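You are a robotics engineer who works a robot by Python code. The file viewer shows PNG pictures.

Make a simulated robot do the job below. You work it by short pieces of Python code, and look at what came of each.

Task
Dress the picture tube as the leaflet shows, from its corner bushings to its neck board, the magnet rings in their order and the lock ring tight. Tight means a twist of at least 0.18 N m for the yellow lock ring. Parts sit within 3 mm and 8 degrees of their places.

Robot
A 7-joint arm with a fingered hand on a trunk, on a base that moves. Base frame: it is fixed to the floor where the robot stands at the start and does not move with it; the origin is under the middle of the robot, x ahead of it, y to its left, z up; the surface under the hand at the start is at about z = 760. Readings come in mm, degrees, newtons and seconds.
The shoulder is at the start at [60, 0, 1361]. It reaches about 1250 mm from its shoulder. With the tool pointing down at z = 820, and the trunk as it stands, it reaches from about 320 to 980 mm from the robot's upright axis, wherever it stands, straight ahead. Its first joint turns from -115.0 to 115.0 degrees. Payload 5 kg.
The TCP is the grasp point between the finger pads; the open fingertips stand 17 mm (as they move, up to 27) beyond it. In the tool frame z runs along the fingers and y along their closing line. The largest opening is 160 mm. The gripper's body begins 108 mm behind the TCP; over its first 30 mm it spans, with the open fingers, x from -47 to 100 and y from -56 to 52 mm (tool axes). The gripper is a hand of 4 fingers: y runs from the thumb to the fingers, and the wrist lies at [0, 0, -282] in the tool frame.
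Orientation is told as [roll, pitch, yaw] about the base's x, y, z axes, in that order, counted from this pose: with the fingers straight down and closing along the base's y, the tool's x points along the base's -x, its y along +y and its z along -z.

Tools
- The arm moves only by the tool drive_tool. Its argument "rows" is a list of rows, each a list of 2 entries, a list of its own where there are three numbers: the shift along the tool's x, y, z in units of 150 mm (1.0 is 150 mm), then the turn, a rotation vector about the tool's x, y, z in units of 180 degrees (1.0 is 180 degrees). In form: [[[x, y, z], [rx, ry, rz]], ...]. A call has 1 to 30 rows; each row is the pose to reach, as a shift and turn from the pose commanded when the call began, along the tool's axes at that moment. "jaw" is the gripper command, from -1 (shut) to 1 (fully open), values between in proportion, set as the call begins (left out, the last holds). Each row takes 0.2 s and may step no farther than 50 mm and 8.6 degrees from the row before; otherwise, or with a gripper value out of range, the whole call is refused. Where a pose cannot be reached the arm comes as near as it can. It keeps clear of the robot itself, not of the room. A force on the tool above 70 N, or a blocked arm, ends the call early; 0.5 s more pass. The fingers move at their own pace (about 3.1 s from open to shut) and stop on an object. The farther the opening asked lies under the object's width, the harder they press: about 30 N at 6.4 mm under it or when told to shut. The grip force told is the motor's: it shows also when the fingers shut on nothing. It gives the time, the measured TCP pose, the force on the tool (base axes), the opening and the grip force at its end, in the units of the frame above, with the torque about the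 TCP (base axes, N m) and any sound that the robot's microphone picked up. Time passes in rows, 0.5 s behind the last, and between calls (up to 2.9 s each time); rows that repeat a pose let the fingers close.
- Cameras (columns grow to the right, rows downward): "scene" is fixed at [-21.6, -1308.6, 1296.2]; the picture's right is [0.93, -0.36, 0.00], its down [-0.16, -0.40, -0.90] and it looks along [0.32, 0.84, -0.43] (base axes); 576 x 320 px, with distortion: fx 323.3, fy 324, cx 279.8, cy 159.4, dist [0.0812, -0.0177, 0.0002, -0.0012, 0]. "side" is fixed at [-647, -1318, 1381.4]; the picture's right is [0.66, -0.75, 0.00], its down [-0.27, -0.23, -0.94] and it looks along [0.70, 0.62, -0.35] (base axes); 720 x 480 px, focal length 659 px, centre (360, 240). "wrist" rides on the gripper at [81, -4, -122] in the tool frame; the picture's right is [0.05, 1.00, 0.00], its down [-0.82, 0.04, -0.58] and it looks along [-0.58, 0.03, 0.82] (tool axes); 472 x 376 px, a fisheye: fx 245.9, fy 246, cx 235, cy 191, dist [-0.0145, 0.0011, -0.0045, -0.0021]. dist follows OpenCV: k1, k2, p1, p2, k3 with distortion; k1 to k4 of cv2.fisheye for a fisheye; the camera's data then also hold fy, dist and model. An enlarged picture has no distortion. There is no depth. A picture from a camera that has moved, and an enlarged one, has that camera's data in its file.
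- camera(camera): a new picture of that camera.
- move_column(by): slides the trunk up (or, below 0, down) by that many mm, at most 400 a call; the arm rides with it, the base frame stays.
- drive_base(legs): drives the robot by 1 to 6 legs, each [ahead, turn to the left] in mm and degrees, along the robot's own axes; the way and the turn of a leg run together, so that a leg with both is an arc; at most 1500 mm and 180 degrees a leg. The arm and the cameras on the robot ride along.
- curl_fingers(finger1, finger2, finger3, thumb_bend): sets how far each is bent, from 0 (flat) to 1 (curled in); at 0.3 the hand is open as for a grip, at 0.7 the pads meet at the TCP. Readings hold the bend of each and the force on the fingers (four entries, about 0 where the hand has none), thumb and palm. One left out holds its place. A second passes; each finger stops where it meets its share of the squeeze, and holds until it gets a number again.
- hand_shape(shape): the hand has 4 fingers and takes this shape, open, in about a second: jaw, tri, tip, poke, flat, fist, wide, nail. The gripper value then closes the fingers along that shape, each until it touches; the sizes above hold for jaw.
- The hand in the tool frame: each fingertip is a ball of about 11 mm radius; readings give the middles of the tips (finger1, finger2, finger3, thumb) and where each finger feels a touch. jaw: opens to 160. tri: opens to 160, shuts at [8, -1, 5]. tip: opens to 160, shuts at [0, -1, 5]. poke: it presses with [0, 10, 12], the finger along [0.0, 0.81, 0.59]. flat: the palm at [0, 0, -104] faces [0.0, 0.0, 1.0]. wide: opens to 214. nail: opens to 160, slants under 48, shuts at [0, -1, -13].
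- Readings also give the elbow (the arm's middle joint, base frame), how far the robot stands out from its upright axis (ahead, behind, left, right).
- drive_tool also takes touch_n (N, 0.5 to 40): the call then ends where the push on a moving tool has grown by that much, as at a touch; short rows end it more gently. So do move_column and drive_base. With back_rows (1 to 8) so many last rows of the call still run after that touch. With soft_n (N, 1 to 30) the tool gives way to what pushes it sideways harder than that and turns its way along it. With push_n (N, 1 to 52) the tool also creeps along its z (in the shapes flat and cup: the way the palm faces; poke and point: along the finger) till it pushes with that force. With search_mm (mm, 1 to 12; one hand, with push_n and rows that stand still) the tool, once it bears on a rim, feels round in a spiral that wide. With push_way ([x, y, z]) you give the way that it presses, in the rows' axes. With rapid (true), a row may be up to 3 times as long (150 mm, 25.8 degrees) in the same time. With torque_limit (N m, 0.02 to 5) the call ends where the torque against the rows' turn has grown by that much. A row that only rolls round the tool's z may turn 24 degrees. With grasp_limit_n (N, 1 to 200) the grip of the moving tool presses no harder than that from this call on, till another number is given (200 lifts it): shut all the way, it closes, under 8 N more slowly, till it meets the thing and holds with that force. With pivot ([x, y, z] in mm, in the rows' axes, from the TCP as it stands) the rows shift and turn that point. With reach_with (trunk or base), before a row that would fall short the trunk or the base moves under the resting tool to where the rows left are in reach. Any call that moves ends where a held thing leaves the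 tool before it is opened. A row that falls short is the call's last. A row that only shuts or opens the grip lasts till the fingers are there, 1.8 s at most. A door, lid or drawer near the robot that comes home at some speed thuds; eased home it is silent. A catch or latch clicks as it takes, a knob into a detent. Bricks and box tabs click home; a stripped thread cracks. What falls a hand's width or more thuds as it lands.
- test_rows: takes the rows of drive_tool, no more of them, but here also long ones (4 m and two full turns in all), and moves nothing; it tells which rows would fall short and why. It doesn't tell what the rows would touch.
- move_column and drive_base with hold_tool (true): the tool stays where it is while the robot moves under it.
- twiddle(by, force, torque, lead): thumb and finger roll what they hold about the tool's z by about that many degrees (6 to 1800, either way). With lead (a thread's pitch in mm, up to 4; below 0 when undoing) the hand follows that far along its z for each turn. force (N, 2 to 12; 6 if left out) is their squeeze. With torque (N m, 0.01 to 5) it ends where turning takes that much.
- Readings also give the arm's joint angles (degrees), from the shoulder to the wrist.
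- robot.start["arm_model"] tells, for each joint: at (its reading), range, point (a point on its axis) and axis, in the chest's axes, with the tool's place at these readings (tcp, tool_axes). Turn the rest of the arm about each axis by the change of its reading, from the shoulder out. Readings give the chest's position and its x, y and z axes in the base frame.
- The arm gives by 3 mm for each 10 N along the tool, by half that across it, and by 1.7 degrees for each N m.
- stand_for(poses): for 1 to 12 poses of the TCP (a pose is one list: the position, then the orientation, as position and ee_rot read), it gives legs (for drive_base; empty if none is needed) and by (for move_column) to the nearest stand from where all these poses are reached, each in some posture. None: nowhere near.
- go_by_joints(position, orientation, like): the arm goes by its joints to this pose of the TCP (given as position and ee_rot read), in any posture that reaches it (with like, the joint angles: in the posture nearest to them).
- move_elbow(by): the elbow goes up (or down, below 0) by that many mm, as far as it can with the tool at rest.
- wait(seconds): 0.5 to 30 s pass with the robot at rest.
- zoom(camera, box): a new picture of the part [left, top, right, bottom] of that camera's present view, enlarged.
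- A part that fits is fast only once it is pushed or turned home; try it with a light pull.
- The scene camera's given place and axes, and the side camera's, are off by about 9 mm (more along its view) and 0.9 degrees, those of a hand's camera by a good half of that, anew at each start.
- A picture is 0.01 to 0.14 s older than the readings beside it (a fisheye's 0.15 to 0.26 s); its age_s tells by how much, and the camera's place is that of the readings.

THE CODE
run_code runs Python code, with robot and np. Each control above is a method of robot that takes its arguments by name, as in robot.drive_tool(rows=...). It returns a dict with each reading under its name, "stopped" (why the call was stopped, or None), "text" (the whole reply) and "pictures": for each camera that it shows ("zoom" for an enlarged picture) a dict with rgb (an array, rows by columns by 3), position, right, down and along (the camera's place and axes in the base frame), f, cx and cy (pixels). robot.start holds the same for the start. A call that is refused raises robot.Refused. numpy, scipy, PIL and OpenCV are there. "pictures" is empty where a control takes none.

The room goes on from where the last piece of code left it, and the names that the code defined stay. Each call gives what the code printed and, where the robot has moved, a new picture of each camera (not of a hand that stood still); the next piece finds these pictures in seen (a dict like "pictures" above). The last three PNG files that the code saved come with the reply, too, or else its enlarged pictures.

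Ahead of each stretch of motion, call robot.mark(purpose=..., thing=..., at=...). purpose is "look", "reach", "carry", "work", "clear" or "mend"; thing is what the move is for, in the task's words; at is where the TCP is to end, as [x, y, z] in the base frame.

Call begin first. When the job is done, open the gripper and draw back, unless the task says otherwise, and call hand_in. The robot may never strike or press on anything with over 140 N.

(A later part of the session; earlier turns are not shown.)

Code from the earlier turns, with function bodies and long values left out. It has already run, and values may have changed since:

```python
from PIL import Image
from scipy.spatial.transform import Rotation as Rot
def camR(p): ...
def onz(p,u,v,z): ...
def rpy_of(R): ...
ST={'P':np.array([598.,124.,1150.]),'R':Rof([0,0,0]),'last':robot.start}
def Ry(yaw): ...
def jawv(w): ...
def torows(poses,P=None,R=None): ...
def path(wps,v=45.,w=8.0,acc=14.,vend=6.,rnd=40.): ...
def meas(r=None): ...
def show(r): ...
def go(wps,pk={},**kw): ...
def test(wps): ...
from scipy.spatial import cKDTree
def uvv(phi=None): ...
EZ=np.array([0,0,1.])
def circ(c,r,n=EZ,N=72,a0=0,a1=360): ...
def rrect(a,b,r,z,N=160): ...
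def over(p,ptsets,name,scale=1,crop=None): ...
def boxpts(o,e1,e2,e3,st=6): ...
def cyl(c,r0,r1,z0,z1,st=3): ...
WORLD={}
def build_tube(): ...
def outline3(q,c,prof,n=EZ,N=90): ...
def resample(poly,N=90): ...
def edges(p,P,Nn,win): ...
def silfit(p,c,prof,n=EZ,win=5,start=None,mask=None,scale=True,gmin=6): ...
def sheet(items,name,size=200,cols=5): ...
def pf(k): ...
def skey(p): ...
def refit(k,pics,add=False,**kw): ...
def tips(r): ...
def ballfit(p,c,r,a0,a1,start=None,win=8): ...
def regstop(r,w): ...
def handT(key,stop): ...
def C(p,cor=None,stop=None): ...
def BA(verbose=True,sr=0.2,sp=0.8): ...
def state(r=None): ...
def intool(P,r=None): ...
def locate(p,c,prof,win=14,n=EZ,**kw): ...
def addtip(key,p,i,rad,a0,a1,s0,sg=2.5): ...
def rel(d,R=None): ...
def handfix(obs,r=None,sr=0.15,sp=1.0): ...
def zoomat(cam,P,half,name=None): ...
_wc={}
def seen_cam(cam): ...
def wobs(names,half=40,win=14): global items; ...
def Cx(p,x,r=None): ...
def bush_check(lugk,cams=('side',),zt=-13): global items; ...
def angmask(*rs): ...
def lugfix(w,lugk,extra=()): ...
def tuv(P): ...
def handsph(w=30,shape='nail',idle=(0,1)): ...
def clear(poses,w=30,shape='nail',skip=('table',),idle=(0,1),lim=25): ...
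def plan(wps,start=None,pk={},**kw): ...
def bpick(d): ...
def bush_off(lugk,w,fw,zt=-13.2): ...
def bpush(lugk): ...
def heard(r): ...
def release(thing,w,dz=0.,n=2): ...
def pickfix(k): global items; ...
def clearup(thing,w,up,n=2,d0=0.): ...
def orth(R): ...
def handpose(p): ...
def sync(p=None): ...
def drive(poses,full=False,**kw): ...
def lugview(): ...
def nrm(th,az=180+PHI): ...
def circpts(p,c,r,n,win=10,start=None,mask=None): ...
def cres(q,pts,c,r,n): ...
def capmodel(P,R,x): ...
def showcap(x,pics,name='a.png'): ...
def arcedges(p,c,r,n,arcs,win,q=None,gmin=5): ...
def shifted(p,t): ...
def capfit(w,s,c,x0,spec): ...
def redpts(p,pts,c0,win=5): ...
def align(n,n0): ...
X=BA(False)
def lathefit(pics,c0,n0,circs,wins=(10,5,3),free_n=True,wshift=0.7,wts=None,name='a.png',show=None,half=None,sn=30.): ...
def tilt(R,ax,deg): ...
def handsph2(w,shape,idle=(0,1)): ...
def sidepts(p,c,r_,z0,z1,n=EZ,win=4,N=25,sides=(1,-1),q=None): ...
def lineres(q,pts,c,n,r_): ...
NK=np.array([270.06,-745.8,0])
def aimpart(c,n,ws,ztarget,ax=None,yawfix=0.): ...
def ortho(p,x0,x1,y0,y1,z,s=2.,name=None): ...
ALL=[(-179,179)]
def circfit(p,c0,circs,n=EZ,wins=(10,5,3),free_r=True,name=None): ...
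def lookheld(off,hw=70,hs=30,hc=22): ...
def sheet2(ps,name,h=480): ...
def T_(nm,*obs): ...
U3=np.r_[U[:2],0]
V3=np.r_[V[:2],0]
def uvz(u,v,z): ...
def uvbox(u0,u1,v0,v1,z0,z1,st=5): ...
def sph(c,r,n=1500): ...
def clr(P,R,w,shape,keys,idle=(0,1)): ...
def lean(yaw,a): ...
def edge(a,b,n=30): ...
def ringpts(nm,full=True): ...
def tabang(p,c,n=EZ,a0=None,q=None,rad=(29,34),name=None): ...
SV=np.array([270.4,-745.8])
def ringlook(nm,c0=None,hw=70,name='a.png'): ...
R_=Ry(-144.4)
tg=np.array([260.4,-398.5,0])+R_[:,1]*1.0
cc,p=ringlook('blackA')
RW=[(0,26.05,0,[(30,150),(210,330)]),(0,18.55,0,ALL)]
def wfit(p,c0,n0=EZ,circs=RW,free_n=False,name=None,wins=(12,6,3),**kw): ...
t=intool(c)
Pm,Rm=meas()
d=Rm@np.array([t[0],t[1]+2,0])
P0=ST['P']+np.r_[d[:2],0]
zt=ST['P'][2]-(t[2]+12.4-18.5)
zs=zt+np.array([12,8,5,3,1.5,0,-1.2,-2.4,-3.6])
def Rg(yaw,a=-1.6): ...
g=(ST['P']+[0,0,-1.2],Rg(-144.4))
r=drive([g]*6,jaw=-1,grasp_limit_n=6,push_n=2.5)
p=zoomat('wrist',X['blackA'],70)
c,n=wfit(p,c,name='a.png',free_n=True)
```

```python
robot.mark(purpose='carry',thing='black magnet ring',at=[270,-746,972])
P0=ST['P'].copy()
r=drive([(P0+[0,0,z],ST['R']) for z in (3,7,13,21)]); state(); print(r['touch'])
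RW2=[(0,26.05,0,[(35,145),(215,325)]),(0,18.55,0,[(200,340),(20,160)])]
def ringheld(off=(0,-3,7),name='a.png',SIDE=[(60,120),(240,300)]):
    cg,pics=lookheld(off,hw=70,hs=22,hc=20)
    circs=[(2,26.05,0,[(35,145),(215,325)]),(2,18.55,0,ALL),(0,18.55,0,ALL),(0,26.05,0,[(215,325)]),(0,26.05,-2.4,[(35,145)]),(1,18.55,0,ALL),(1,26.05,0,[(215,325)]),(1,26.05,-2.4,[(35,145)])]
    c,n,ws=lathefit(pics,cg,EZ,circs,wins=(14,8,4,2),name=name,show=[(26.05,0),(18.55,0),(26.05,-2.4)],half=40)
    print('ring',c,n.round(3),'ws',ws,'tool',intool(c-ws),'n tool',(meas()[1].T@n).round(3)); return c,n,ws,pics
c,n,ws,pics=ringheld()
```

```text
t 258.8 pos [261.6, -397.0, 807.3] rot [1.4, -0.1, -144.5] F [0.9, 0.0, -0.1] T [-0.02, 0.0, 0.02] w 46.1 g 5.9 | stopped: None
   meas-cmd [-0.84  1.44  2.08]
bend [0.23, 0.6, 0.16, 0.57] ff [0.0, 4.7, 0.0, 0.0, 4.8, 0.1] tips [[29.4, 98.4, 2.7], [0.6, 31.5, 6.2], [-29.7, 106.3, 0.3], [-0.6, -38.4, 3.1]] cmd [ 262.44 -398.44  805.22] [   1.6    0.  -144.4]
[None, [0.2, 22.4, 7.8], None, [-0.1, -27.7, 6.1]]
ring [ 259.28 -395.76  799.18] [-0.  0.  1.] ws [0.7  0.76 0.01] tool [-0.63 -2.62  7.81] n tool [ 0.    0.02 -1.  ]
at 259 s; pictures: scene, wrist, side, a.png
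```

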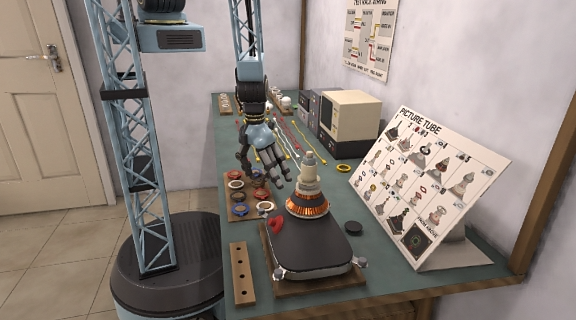

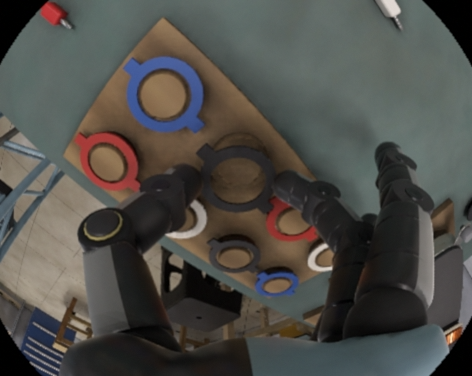

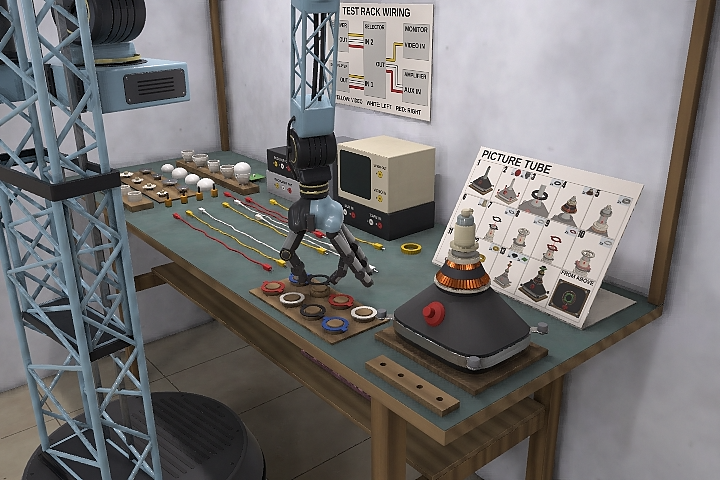

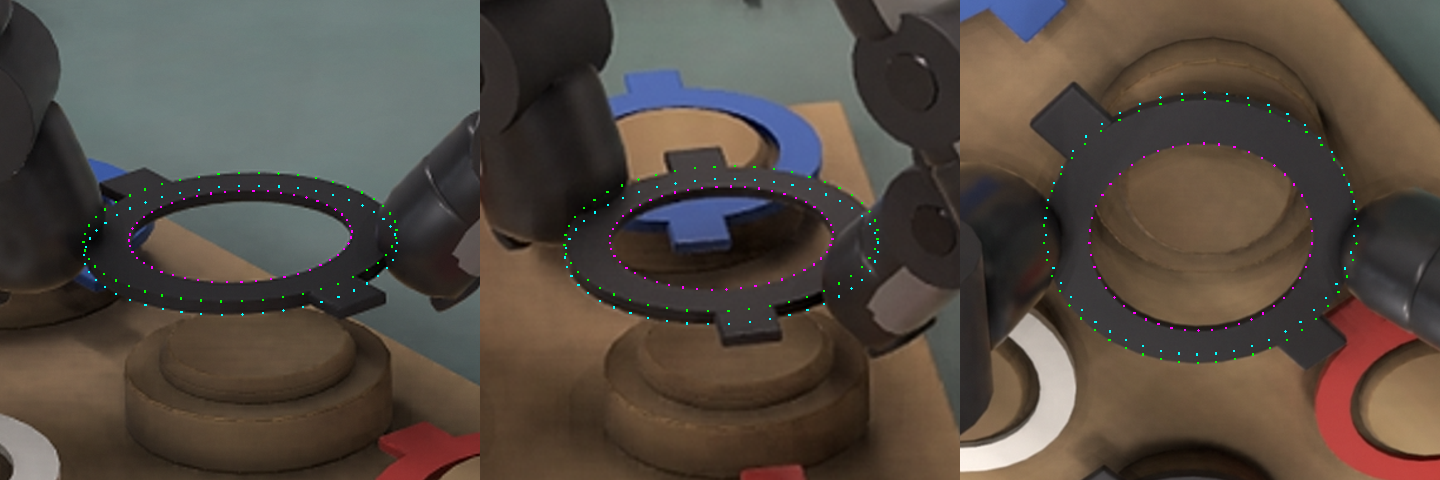

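```python
_wc['t']=None
c2,n2,ws2,pics=ringheld(); off=intool(c2-ws2)
print(tabang(pics[2],c2-ws2,n2))
assert abs(off[2]-7.8)<0.8
R_=ST['R']; Pn=np.r_[SV,1036]-R_@off
wps=[(np.r_[ST['P'][:2],900],R_),(np.array([266,-560,1065]),R_),(np.r_[Pn[:2],1075],R_),(Pn,R_)]
ps=plan(wps,pk=dict(v=40,acc=10,rnd=45,vend=4),shape='tip',w=47,lim=40)
dense=path(wps,v=10,acc=10,rnd=45); T=cKDTree(WORLD['neck']); print(min(T.query(circ(p+R_@off,36,N=24))[0].min() for p,_ in dense))
r=drive(ps); state(); print(r['touch'])
c,n,ws,pics=ringheld(off)
```

```text
ring [ 259.26 -395.77  799.19] [-0.  0.  1.] ws [0.69 0.76 0.04] tool [-0.64 -2.61  7.82] n tool [ 0.    0.02 -1.  ]
[(np.float64(36.6), np.float64(0.5)), (np.float64(66.6), np.float64(1.0))]
17 rows {'neck': (15.4, 53, [0.0, -36.0, 4.0]), 'ringboard': (17.3, 0, [0.0, -36.0, 4.0]), 'sleeve': (27.5, 53, [0.0, -36.0, 4.0]), 'r_redA': (39.1, 0, [0.0, -36.0, 4.0]), 'r_blueA': (24.1, 0, [0.0, -36.0, 4.0]), 'r_whiteA': (28.9, 0, [0.0, -36.0, 4.0]), 'r_blackA': (18.0, 0, [0.0, -36.0, 4.0]), 'r_redB': (28.4, 0, [0.0, 34.0, 6.0])}
28.865284006860822
t 262.5 pos [269.3, -746.8, 1044.1] rot [1.4, -0.1, -144.5] F [0.2, 0.4, -0.9] T [0.02, -0.03, 0.01] w 45.6 g 5.9 | stopped: None
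   meas-cmd [-3.01  0.57  0.21]
bend [0.23, 0.6, 0.16, 0.57] ff [0.0, 4.2, 0.1, 0.1, 4.4, 0.0] tips [[29.4, 98.4, 2.7], [0.6, 31.5, 6.2], [-29.7, 106.3, 0.3], [-0.6, -38.4, 3.1]] cmd [ 272.31 -747.37 1043.89] [   1.6   -0.  -144.4]
[None, [-0.7, 22.4, 8.9], None, [0.0, -28.5, 7.4]]
ring [ 267.46 -745.42 1036.01] [ 0. -0.  1.] ws [-0.02  0.02  0.66] tool [-0.7  -2.54  9.09] n tool [ 0.    0.03 -1.  ]
at 262 s; pictures: scene, wrist, side, a.png
```

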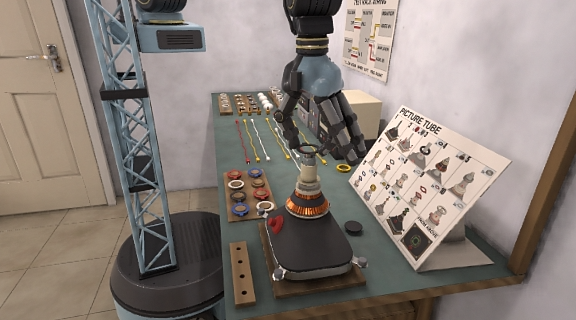

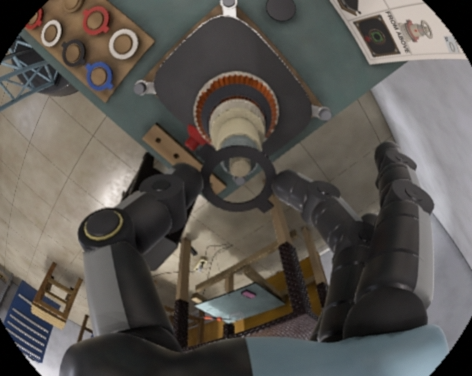

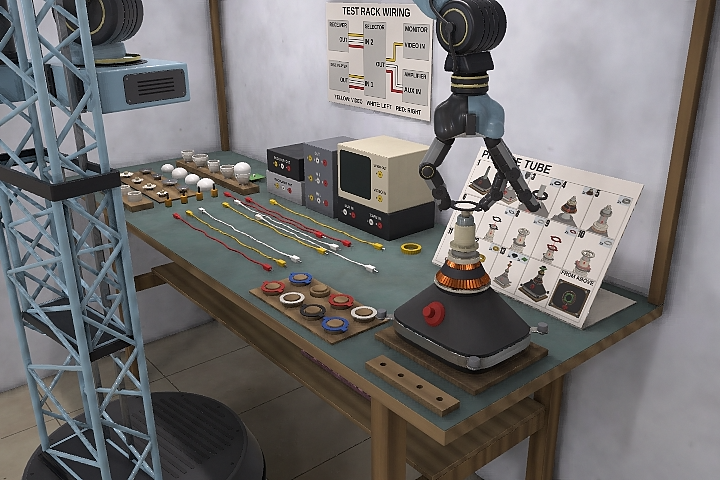

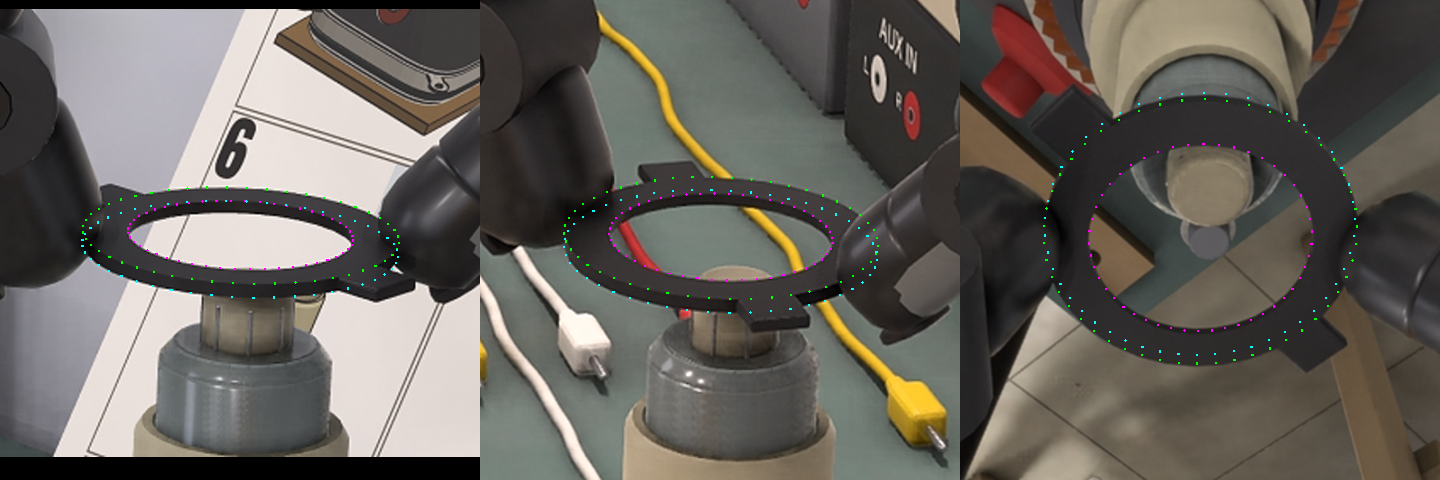

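```python
off=intool(c-ws)
P1,R1=aimpart(c,EZ,ws,1007.0,ax=SV)
r=go([(P1+[0,0,16],R1),(P1,R1)],pk=dict(v=12,acc=7,vend=4,rnd=5)); state(); print(r['touch'])
def ringneck(off,name='a.png'):
    cg,pics=lookheld(off,hw=70,hs=22,hc=20)
    circs=[(2,26.05,0,[(35,60),(120,145),(215,325)]),(2,18.55,0,[(170,370)]),(0,18.55,0,[(-10,190)]),(0,26.05,0,[(205,225),(315,335)]),(0,26.05,-2.4,[(35,145)]),(1,18.55,0,[(-10,190)]),(1,26.05,0,[(205,225),(315,335)]),(1,26.05,-2.4,[(35,145)])]
    c,n,ws=lathefit(pics,cg,EZ,circs,wins=(12,7,4,2),name=name,show=[(26.05,0),(18.55,0),(26.05,-2.4)],half=42,sn=5)
    print('ring',c,n.round(3),'ws',ws,'tool',intool(c-ws),'n tool',(meas()[1].T@n).round(3)); return c,n,ws,pics
c,n,ws,pics=ringneck(off)
```

```text
t 263.6 pos [272.7, -747.9, 1014.6] rot [1.4, -0.1, -144.5] F [0.6, -0.7, -0.9] T [0.04, 0.01, 0.02] w 45.6 g 5.7 | stopped: None
   meas-cmd [-2.55 -0.15 -0.28]
bend [0.23, 0.6, 0.16, 0.57] ff [0.0, 4.3, 0.0, 0.0, 4.4, 0.1] tips [[29.4, 98.4, 2.7], [-0.5, 30.4, 6.6], [-29.7, 106.3, 0.3], [-0.6, -38.4, 3.1]] cmd [ 275.25 -747.75 1014.88] [   1.6   -0.  -144.4]
[None, [-0.4, 22.9, 9.6], None, [-0.1, -28.3, 7.3]]
ring [ 271.48 -746.37 1007.22] [-0.   -0.01  1.  ] ws [-0.25  0.88 -0.17] tool [-0.48 -2.53  8.36] n tool [-0.01  0.03 -1.  ]
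at 264 s; pictures: scene, wrist, side, a.png
```

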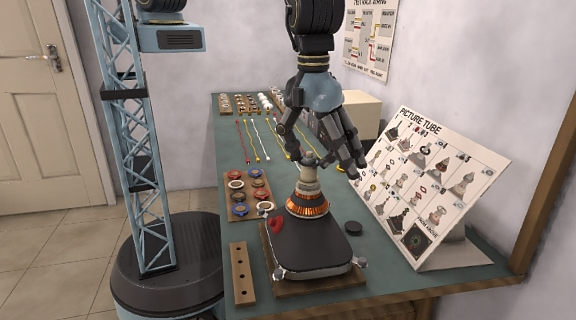

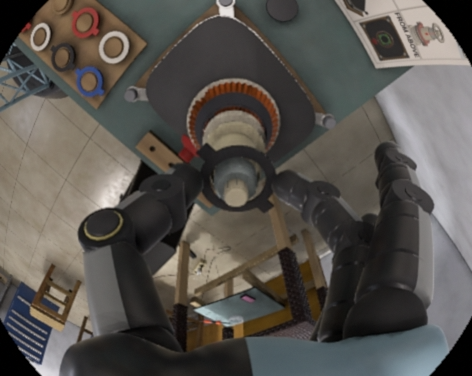

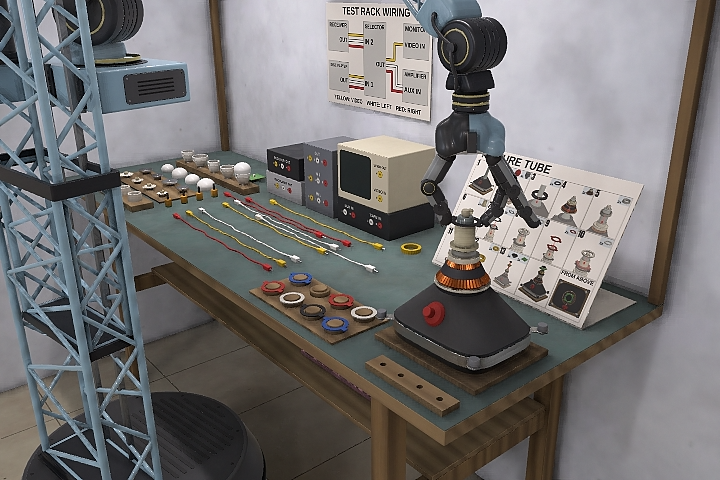

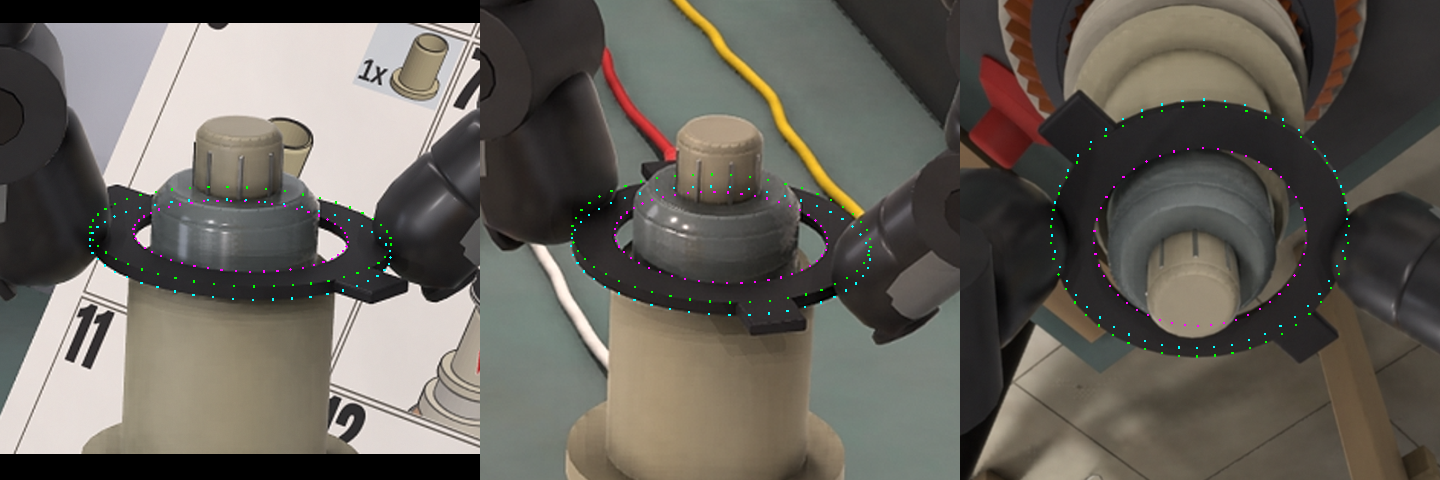

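```python
off=intool(c-ws)
P1=ST['P']+np.r_[SV-c[:2],0]+[0,0,0]; R1=ST['R']
D=c[2]-967.2
dz=[2,4.5,7.5,11,16,21,26,31,35,D-2.5,D-1,D]
r=drive([(P1+[0.012*d_,0.008*d_,-d_],R1) for d_ in dz],touch_n=4); state(); print(r['touch'])
c,n,ws,pics=ringneck(off)
```

```text
t 266.6 pos [272.3, -746.7, 975.9] rot [1.4, -0.1, -144.5] F [0.2, 0.2, 0.2] T [0.05, -0.02, -0.04] w 45.2 g 5.7 | stopped: None
   meas-cmd [-2.35  0.16  1.05]
bend [0.23, 0.6, 0.16, 0.57] ff [0.0, 4.1, 0.0, 0.0, 4.2, 0.1] tips [[29.4, 98.4, 2.7], [-0.5, 30.4, 6.6], [-29.7, 106.3, 0.3], [-0.6, -38.4, 3.1]] cmd [ 274.65 -746.86  974.85] [   1.6   -0.  -144.4]
[None, [0.0, 21.9, 8.5], None, [-0.4, -27.7, 8.3]]
ring [ 271.29 -743.92  967.56] [-0.   -0.03  1.  ] ws [1.25 3.   0.8 ] tool [-2.48 -2.03  9.63] n tool [-0.02  0.04 -1.  ]
at 267 s; pictures: scene, wrist, side, a.png
```

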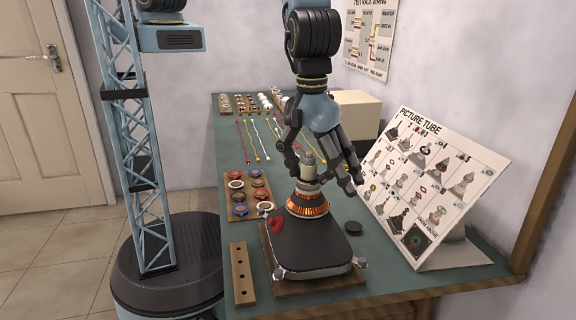

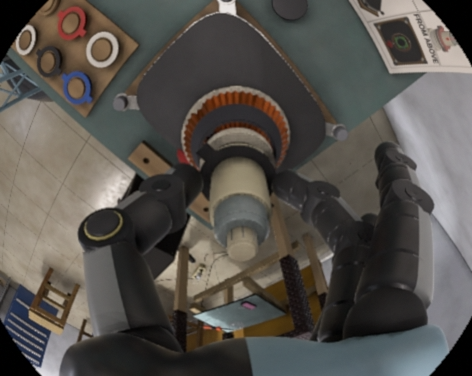

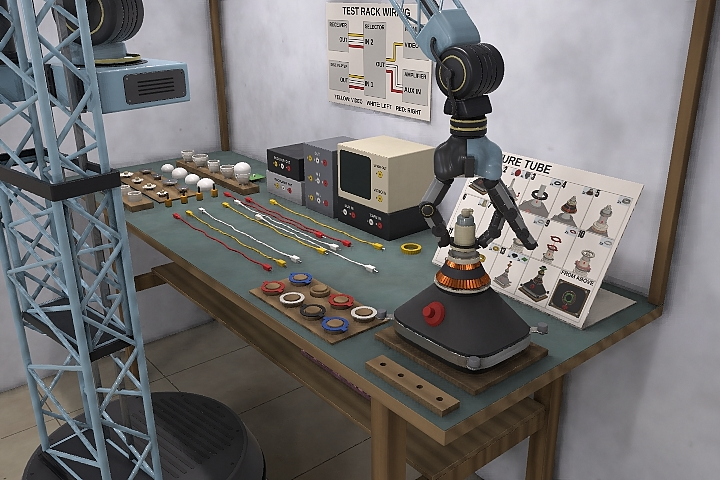

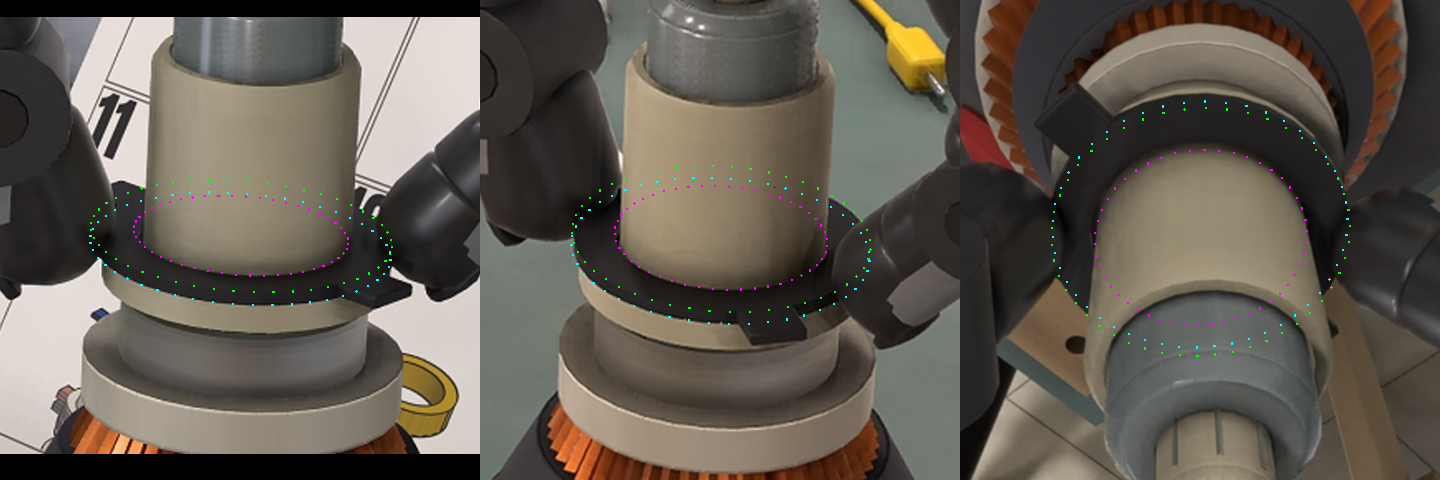

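```python
YAW=dict(blackA=-144.4,blackB=-234.4,whiteA=-234.4,redA=-234.4,redB=-144.4,whiteB=-54.4,blueA=-144.4,blueB=-234.4)
LBL=lambda nm:{'bla':'black magnet ring','whi':'white spacer','red':'red magnet ring','blu':'blue magnet ring'}[nm[:3]]
def leave_and_reach(prev,nm,dry=False):
    y0=rpy_of(ST['R'])[2]; y0=YAW[prev]; y1=YAW[nm]; R1=Rg(y1,-0.5); tg=np.r_[X[nm][:2],801]+R1[:,1]*2.2
    g=(ST['P']+[0,0,0.5],ST['R']); top=np.r_[ST['P'][:2],1056]
    sv=ST['P'].copy(); ST['P']=g[0]; up=path([(top,Ry(y0))],acc=9,vend=30); ST['P']=sv
    mix=lambda t:Ry(y0+(y1-y0)*t)
    wps=[(top+np.r_[(tg-top)[:2]*0.3,16],mix(0.25)),(np.r_[(top+(tg-top)*0.7)[:2],990],mix(0.6)),(np.r_[tg[:2],880],R1),(tg,R1)]
    ps=plan(wps,start=(top,Ry(y0)),pk=dict(v=45,acc=20,rnd=45,vend=5),shape='tip',w=62,lim=14,idle=(0,),skip=('table','ringboard','r_'+nm))
    if dry: return
    robot.mark(purpose='clear',thing=LBL(prev),at=top.round().tolist())
    r=drive([g]*2+up,jaw=jawv(62))
    if r['stopped']: return
    robot.mark(purpose='reach',thing=LBL(nm),at=[*tg[:2].round().tolist(),784])
    r=drive(ps); state()
    WORLD['r_'+prev]=ringpts(prev,False)
def ringtool(nm,name='a.png'):
    sync(); p=zoomat('wrist',X[nm],70); cc,rr=circfit(p,X[nm],[(26,0,[(30,150),(210,330)]),(18.5,0,ALL)],wins=(16,8,4),free_r=False)
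    c,_=wfit(p,cc,name=name,wins=(8,4,2)); print(nm,c,'in tool',intool(c)); return c,intool(c)
leave_and_reach('blackA','blackB')
c,t=ringtool('blackB')
pns=zoomat('side',[270,-746,975],22,'b.png'); pnc=zoomat('scene',[270,-746,975],20,'c.png')
```

```text
15 rows {}
t 269.5 pos [271.4, -747.9, 1056.3] rot [0.1, 0.2, -144.5] F [-0.2, -0.5, 0.5] T [0.0, -0.05, 0.0] w 61.7 g 0.0 | stopped: None
   meas-cmd [-3.25 -1.04  0.3 ]
t 273.2 pos [171.9, -462.8, 800.8] rot [0.5, -0.3, 125.6] F [1.5, 0.2, 1.3] T [-0.03, 0.01, -0.03] w 61.8 g 0.0 | stopped: None
   meas-cmd [-2.39 -1.66 -0.22]
bend [0.02, 0.55, 0.01, 0.54] ff [0.0, 0.1, 0.0, 0.0, 0.0, 0.0] tips [[29.5, 122.7, -13.0], [0.2, 41.1, 6.6], [-29.8, 124.4, -15.1], [0.5, -44.2, 3.7]] cmd [ 174.29 -461.14  801.02] [  0.5   0.  125.6]
blackB [ 177.62 -460.13  780.12] in tool [-0.51 -7.64 22.31]
at 273 s; pictures: scene, wrist, side, a.png, b.png, c.png
```

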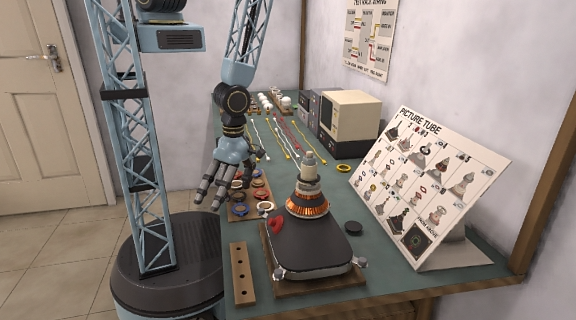

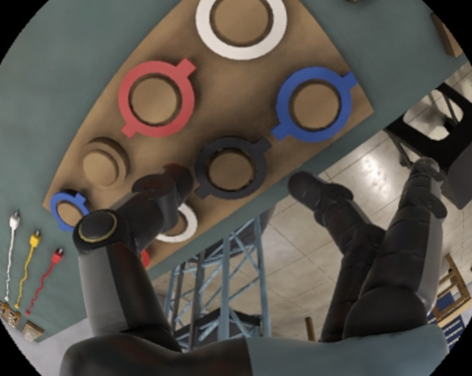

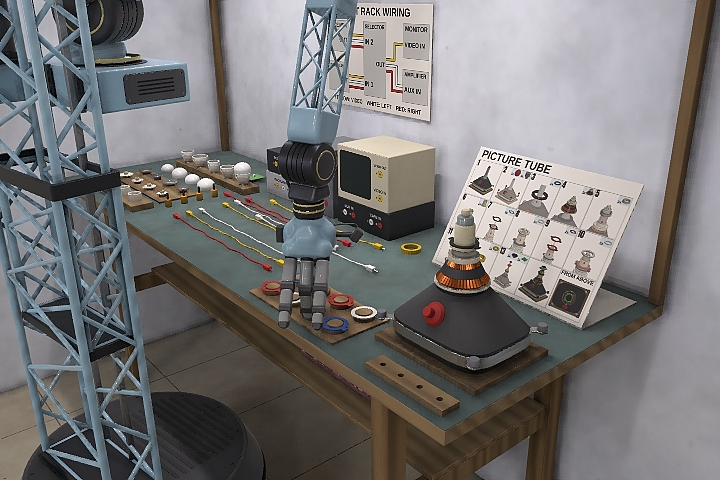

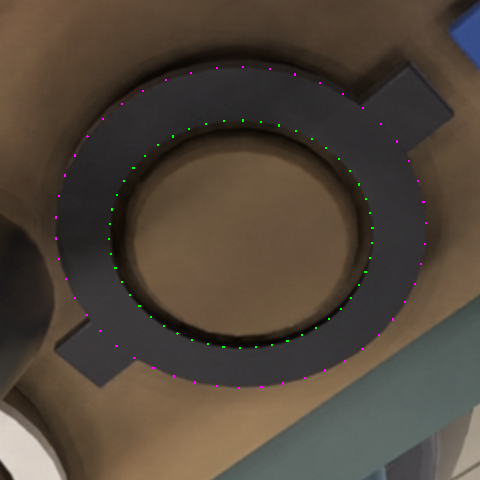

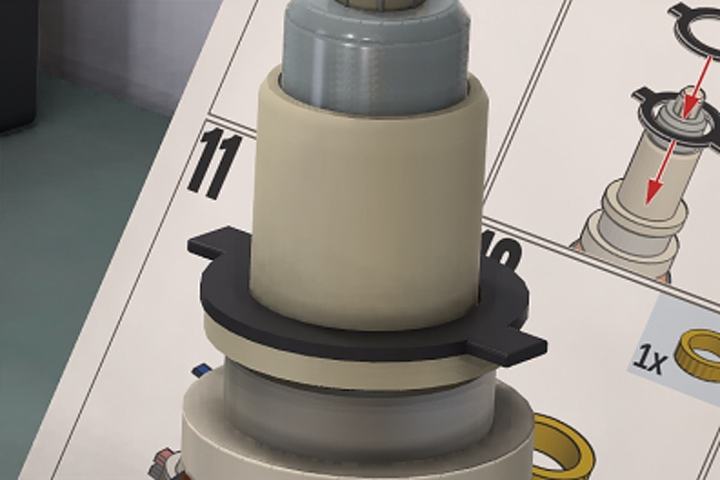

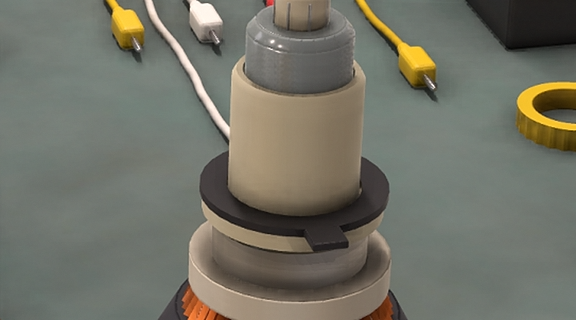

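```python
print('tabs on neck',tabang(pns,np.array([271,-745.2,966.7])),tabang(pnc,np.array([271,-745.2,966.7])))
def pickring(nm,t,lim=5.5):
    Pm,Rm=meas(); d=Rm@np.array([t[0],t[1]+2.3,0]); P0=ST['P']+np.r_[d[:2],0]; R_=ST['R']
    zt=ST['P'][2]-(t[2]-6.1); z0=ST['P'][2]
    zs=[z0-1.5,z0-4,zt+8,zt+4.5,zt+2,zt+0.3,zt-1.2,zt-2.6,zt-4,zt-5.2]
    r=drive([(np.r_[P0[:2],z],R_) for z in zs],touch_n=2.0); state(); print(r['touch'])
    c,t=ringtool(nm)
    ok=abs(t[0])<2.2 and abs(t[1]+2.3)<3 and 4<t[2]<8
    if not ok: print('NOT CLOSED'); return c,t
    r=drive([rel([0,0,0])]*5,jaw=-1,grasp_limit_n=lim,push_n=2); state(); print(r['touch'])
    return ringtool(nm)
c,t=pickring('blackB',t)
```

```text
tabs on neck [(np.float64(82.4), np.float64(7.0)), (np.float64(133.9), np.float64(1.5))] [(np.float64(45.1), np.float64(9.5)), (np.float64(46.7), np.float64(-0.5))]
t 275.3 pos [176.2, -457.8, 784.6] rot [0.4, -0.3, 125.6] F [-0.2, -0.5, 1.2] T [0.02, -0.07, -0.01] w 61.8 g 0.0 | stopped: stopped in row 8: the force on the tool changed by as much as was asked; the commanded pose now lies on the row's line, as far along as the tool got
   meas-cmd [-2.13 -0.18  0.  ]
bend [0.02, 0.55, 0.01, 0.54] ff [0.1, 0.1, 0.0, 0.0, 0.9, 0.1] tips [[29.5, 122.7, -13.0], [0.2, 41.1, 6.6], [-29.8, 124.4, -15.1], [0.5, -44.2, 3.7]] cmd [ 178.33 -457.62  784.6 ] [  0.5   0.  125.6]
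[None, None, None, [2.5, -50.1, 17.9]]
blackB [ 176.17 -460.29  777.43] in tool [-0.05 -0.32  6.4 ]
t 277.6 pos [176.5, -456.9, 786.7] rot [0.4, -0.3, 125.6] F [-0.8, -0.3, 0.8] T [0.06, -0.07, 0.03] w 46.1 g 5.1 | stopped: None
['mean force: [0.17, 0.21, 1.77]']
   meas-cmd [-1.85  0.71  0.34]
bend [0.19, 0.59, 0.24, 0.58] ff [0.0, 4.7, 0.0, 0.1, 5.5, 0.0] tips [[30.1, 103.6, 0.9], [0.0, 32.0, 5.8], [-30.8, 97.9, 3.5], [-0.4, -36.6, 3.0]] cmd [ 178.35 -457.61  786.36] [  0.5   0.  125.6]
[None, [0.5, 23.9, 5.5], None, [0.5, -29.5, 8.2]]
blackB [ 177.93 -457.47  779.33] in tool [ 0.55 -1.33  6.2 ]
at 278 s; pictures: scene, wrist, side, a.png
```

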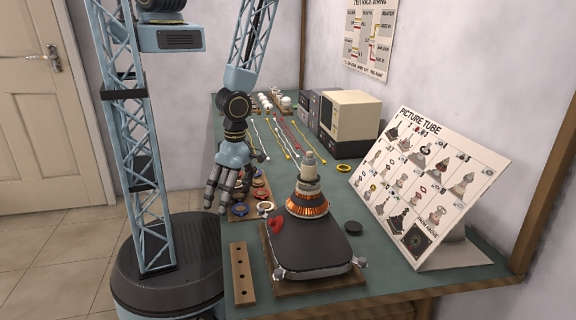

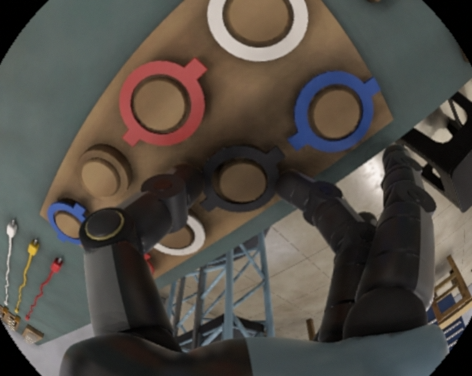

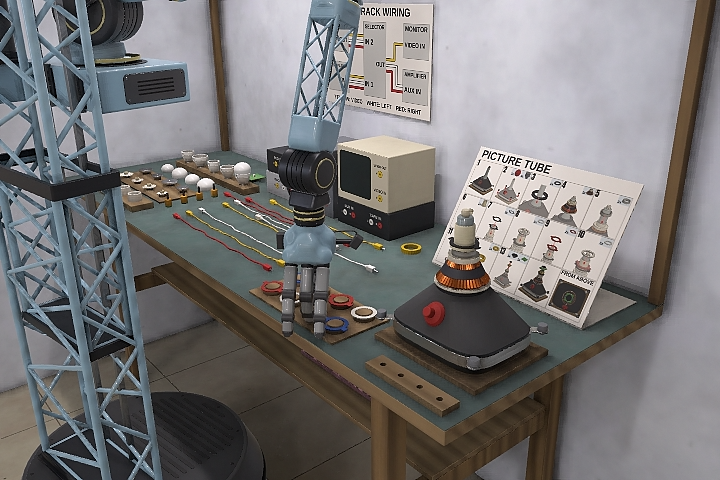

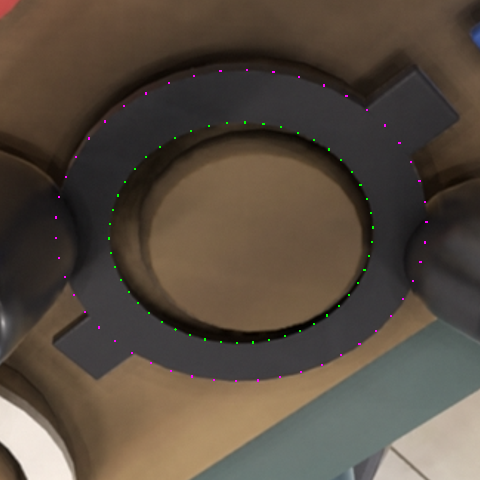

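```python
q=C(pns); tb=[onz(q,u,v,966.7) for u,v in [(188,241),(229,227),(507,356),(548,341)]]; dv=(tb[0]+tb[1]-tb[2]-tb[3]); print('ring1 tab angle',np.degrees(np.arctan2(-dv@U3,dv@V3)))
def carryring(nm,t,ztop=1022,bias=(2.0,0.5),dyaw=0.):
    R0=ST['R']; R_=Rot.from_euler('z',dyaw,degrees=True).as_matrix()@R0; off=np.array(t)+[0,0,1.0]
    Pn=np.r_[SV+bias,ztop]-R_@off; P0=ST['P'].copy()
    first=[(P0+[0,0,z],R0) for z in (3,9,19)]
    mid=P0+(Pn-P0)*0.55
    wps=[(np.r_[P0[:2],880],R0),(np.r_[mid[:2],1062],R_),(np.r_[Pn[:2],1078],R_),(Pn,R_)]
    ps=plan(wps,start=first[-1],pk=dict(v=45,acc=16,rnd=40,vend=5),shape='tip',w=47,lim=10,skip=('table','ringboard','neck','sleeve','r_'+nm))
    sv=dict(ST); ST['P'],ST['R']=first[-1]; dense=path(wps,v=10,acc=10,rnd=40); ST.update(sv)
    T=cKDTree(WORLD['neck']); S=handsph(47,'tip')
    pre=[(p,R) for p,R in dense if np.linalg.norm((p-Pn)[:2])>4]
    print('neck clear ring',round(min(T.query(np.vstack([circ(p+R@off,r_,N=24) for r_ in (18.5,26,36)]))[0].min() for p,R in pre),1),'hand',round(min((T.query(p+S[:,:3]@R.T)[0]-S[:,3]).min() for p,R in dense),1))
    robot.mark(purpose='carry',thing=LBL(nm),at=[270,-746,976])
    r=drive(first+ps); state(); print(r['touch']); return off
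off=carryring('blackB',t)
c,n,ws,pics=ringneck(off)
```

```text
ring1 tab angle 0.4442553408119418
14 rows {}
neck clear ring 35.6 hand 10.1
t 281.6 pos [268.2, -746.2, 1027.0] rot [0.5, -0.3, 125.6] F [0.5, -0.4, 0.2] T [0.0, 0.02, -0.04] w 45.9 g 5.3 | stopped: None
   meas-cmd [-2.85 -0.61 -2.21]
bend [0.24, 0.59, 0.24, 0.58] ff [0.0, 4.7, 0.0, 0.1, 4.3, 0.0] tips [[31.1, 98.1, 3.4], [0.0, 32.0, 5.8], [-29.4, 97.8, 4.1], [-0.4, -36.6, 3.0]] cmd [ 271.05 -745.59 1029.21] [  0.5   0.  125.6]
[None, [0.0, 23.9, 6.4], None, [0.0, -27.3, 7.0]]
ring [ 269.36 -745.7  1020.09] [0.03 0.02 1.  ] ws [-1.06  0.01  0.06] tool [ 0.97 -1.37  6.72] n tool [-0.   -0.02 -1.  ]
at 282 s; pictures: scene, wrist, side, a.png
```

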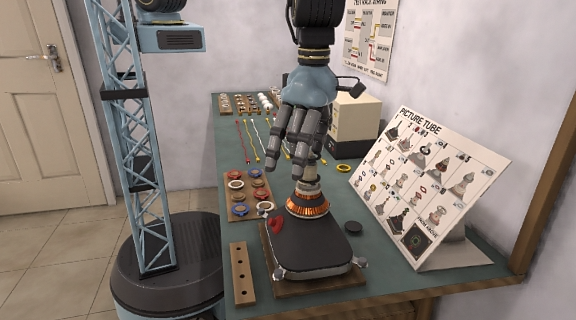

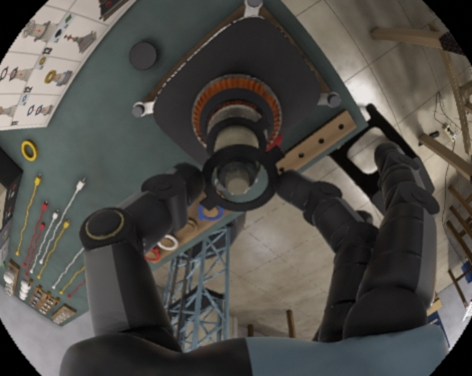

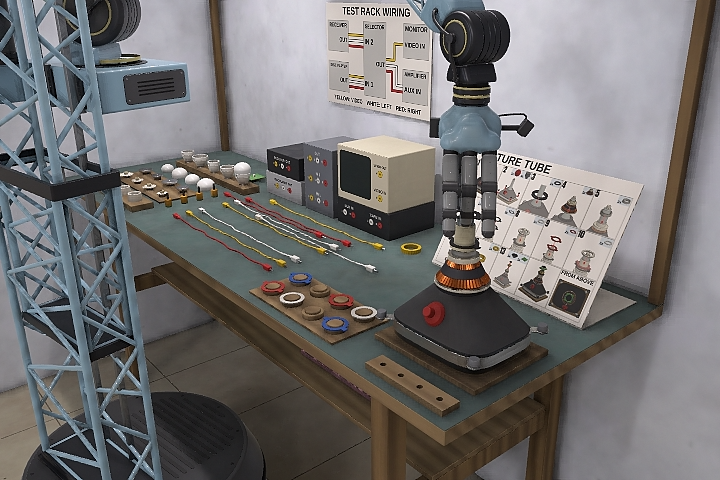

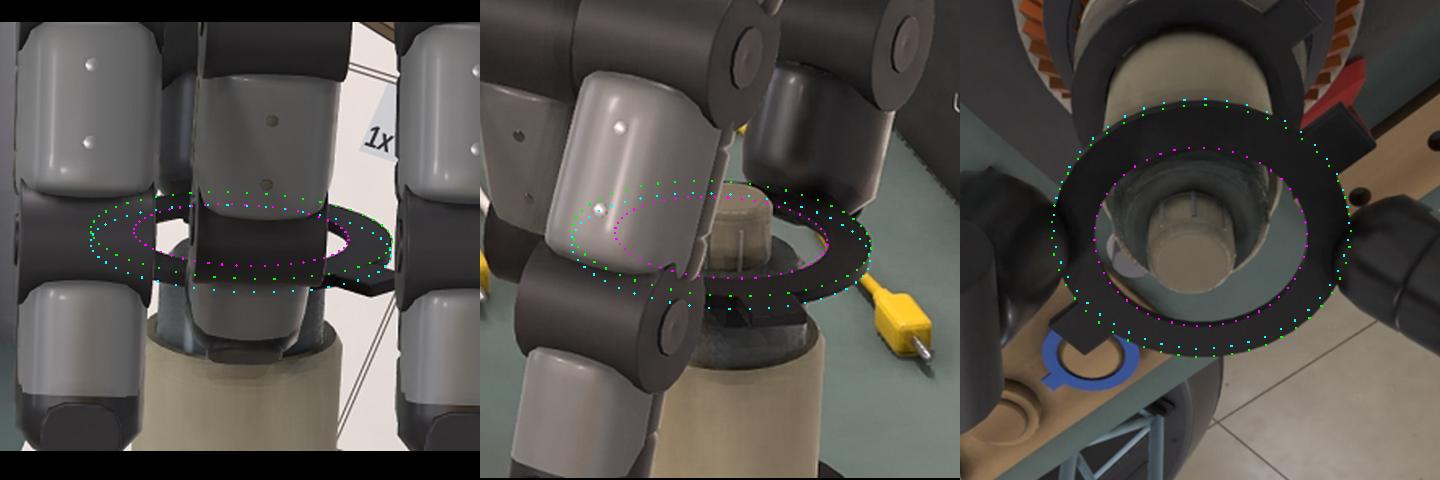

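```python
pw=pics[2]
NKC=[(0,7.4,1026.2-1027.4,[(10,170)]),(0,7.4,-6,[(-10,15),(165,190)]),(0,14.4,1013.5-1027.4,[(-15,45),(135,195)])]
cs,_=wfit(pw,np.r_[NK[:2],1027.4]-ws,circs=NKC,name='a.png',half=36,wins=(10,5,3))
cr,nr=wfit(pw,c-ws,n,circs=[(0,26.05,0,[(35,120),(215,300)]),(0,18.55,0,ALL)],free_n=True,name='b.png',half=36,wins=(5,3,2))
print(cs,cr,nr,'ring-neck',cr-cs)
q=C(pw); cs2,rr=circfit(pw,np.r_[cs[:2],1027.4-ws[2]],[(7.4,-1.2,[(10,170)])]); print(cs2,rr)
```

```text
[ 272.2  -745.17 1027.15] [ 269.83 -745.13 1017.6 ] [ 0.07 -0.02  1.  ] ring-neck [-2.36  0.03 -9.55]
[ 272.77 -745.84 1027.34] [np.float64(8.06)]
at 282 s; pictures: a.png, b.png
```

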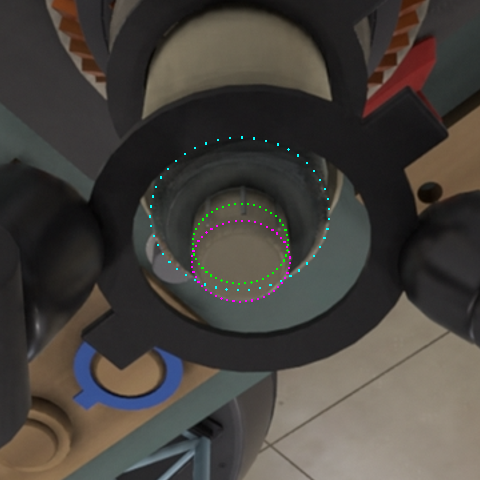

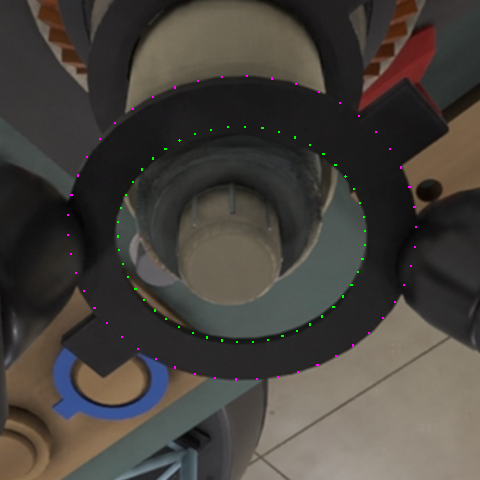

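```python
def slidering(c,corr,seat,touch=3.5):
    P1=ST['P']+np.r_[corr,0]; R1=ST['R']; D=c[2]-seat-0.6; e=c[2]-2.4-1002.3
    dz=[min(4,e*0.3),e*0.6,e-2,e+1,e+4]; 
    while dz[-1]+5<D-3: dz.append(dz[-1]+5)
    dz+=[D-2.2,D-1,D]
    r=drive([(P1+[0.012*max(0,d_-e),0.008*max(0,d_-e),-d_],R1) for d_ in dz],touch_n=touch); state(); print(r['touch']); return r
off=intool(c-ws)
r=slidering(c,np.array([2.0,0.6]),969.1)
c,n,ws,pics=ringneck(off)
```

```text
t 283.9 pos [272.5, -745.7, 997.0] rot [0.4, -0.3, 125.6] F [-0.6, 0.1, 0.9] T [0.02, -0.04, 0.02] w 37.3 g 5.0 | stopped: stopped in row 9: the force on the tool changed by as much as was asked; the commanded pose now lies on the row's line, as far along as the tool got
   meas-cmd [-0.75 -0.84 -0.02]
bend [0.22, 0.63, 0.23, 0.6] ff [0.0, 3.2, 0.0, 0.0, 3.1, 0.1] tips [[29.9, 100.1, 2.2], [0.4, 26.3, 5.3], [-30.2, 100.2, 2.5], [-0.5, -31.2, 3.3]] cmd [ 273.25 -744.86  997.02] [  0.5   0.  125.6]
[None, [-1.7, 16.2, 4.7], None, [1.3, -24.9, 12.5]]
ring [ 268.06 -749.53  992.94] [0.04 0.07 1.  ] ws [-1.2  -0.07  0.02] tool [1.69 1.41 4.74] n tool [-0.04 -0.07 -1.  ]
at 284 s; pictures: scene, wrist, side, a.png
```

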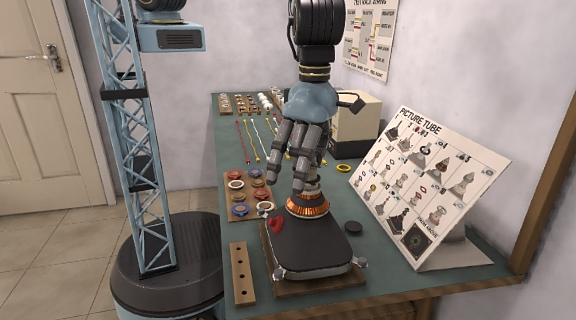

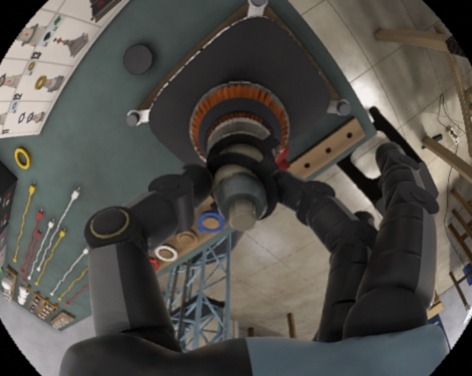

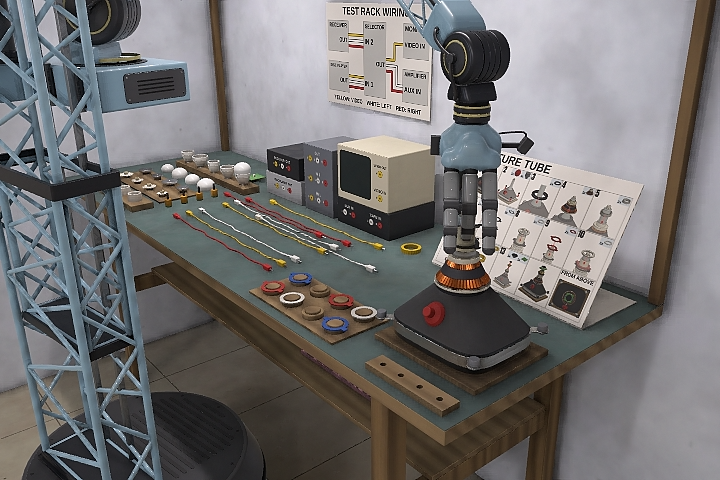

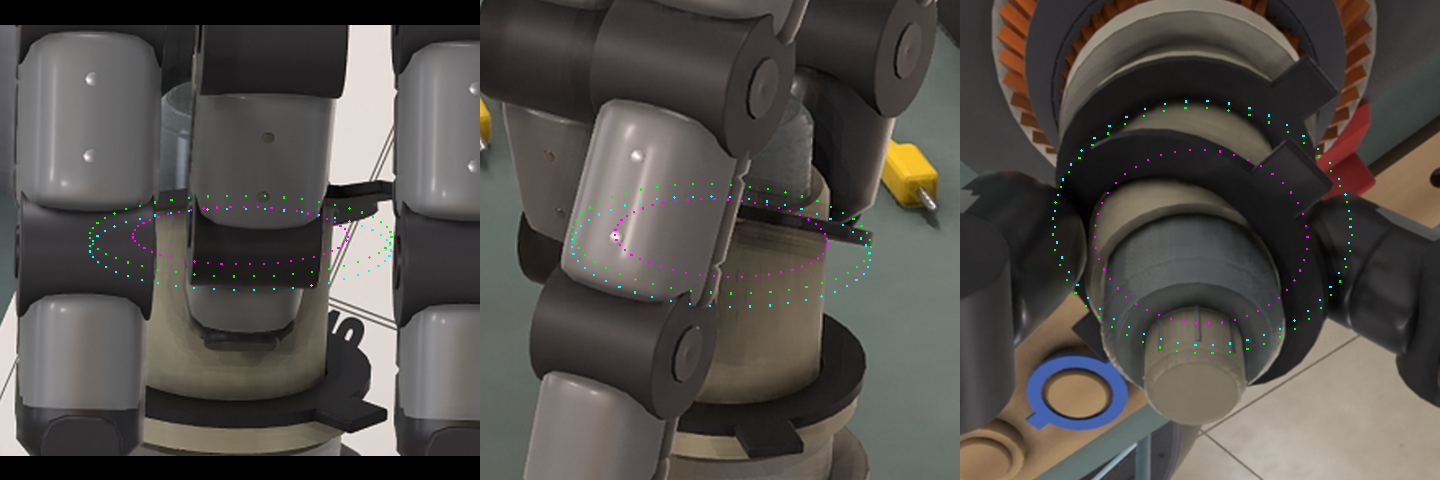

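```python
cg=np.array([271,-745.5,997.])
pw=zoomat('wrist',cg,60,'a.png'); ps_=zoomat('side',cg,24,'b.png'); pc_=zoomat('scene',cg,20,'c.png')
Image.fromarray((255*(pw['rgb']/255.)**0.55).astype(np.uint8)).resize((944,944),Image.BICUBIC).save('a.png')
```

```text
at 284 s; pictures: b.png, c.png, a.png
```

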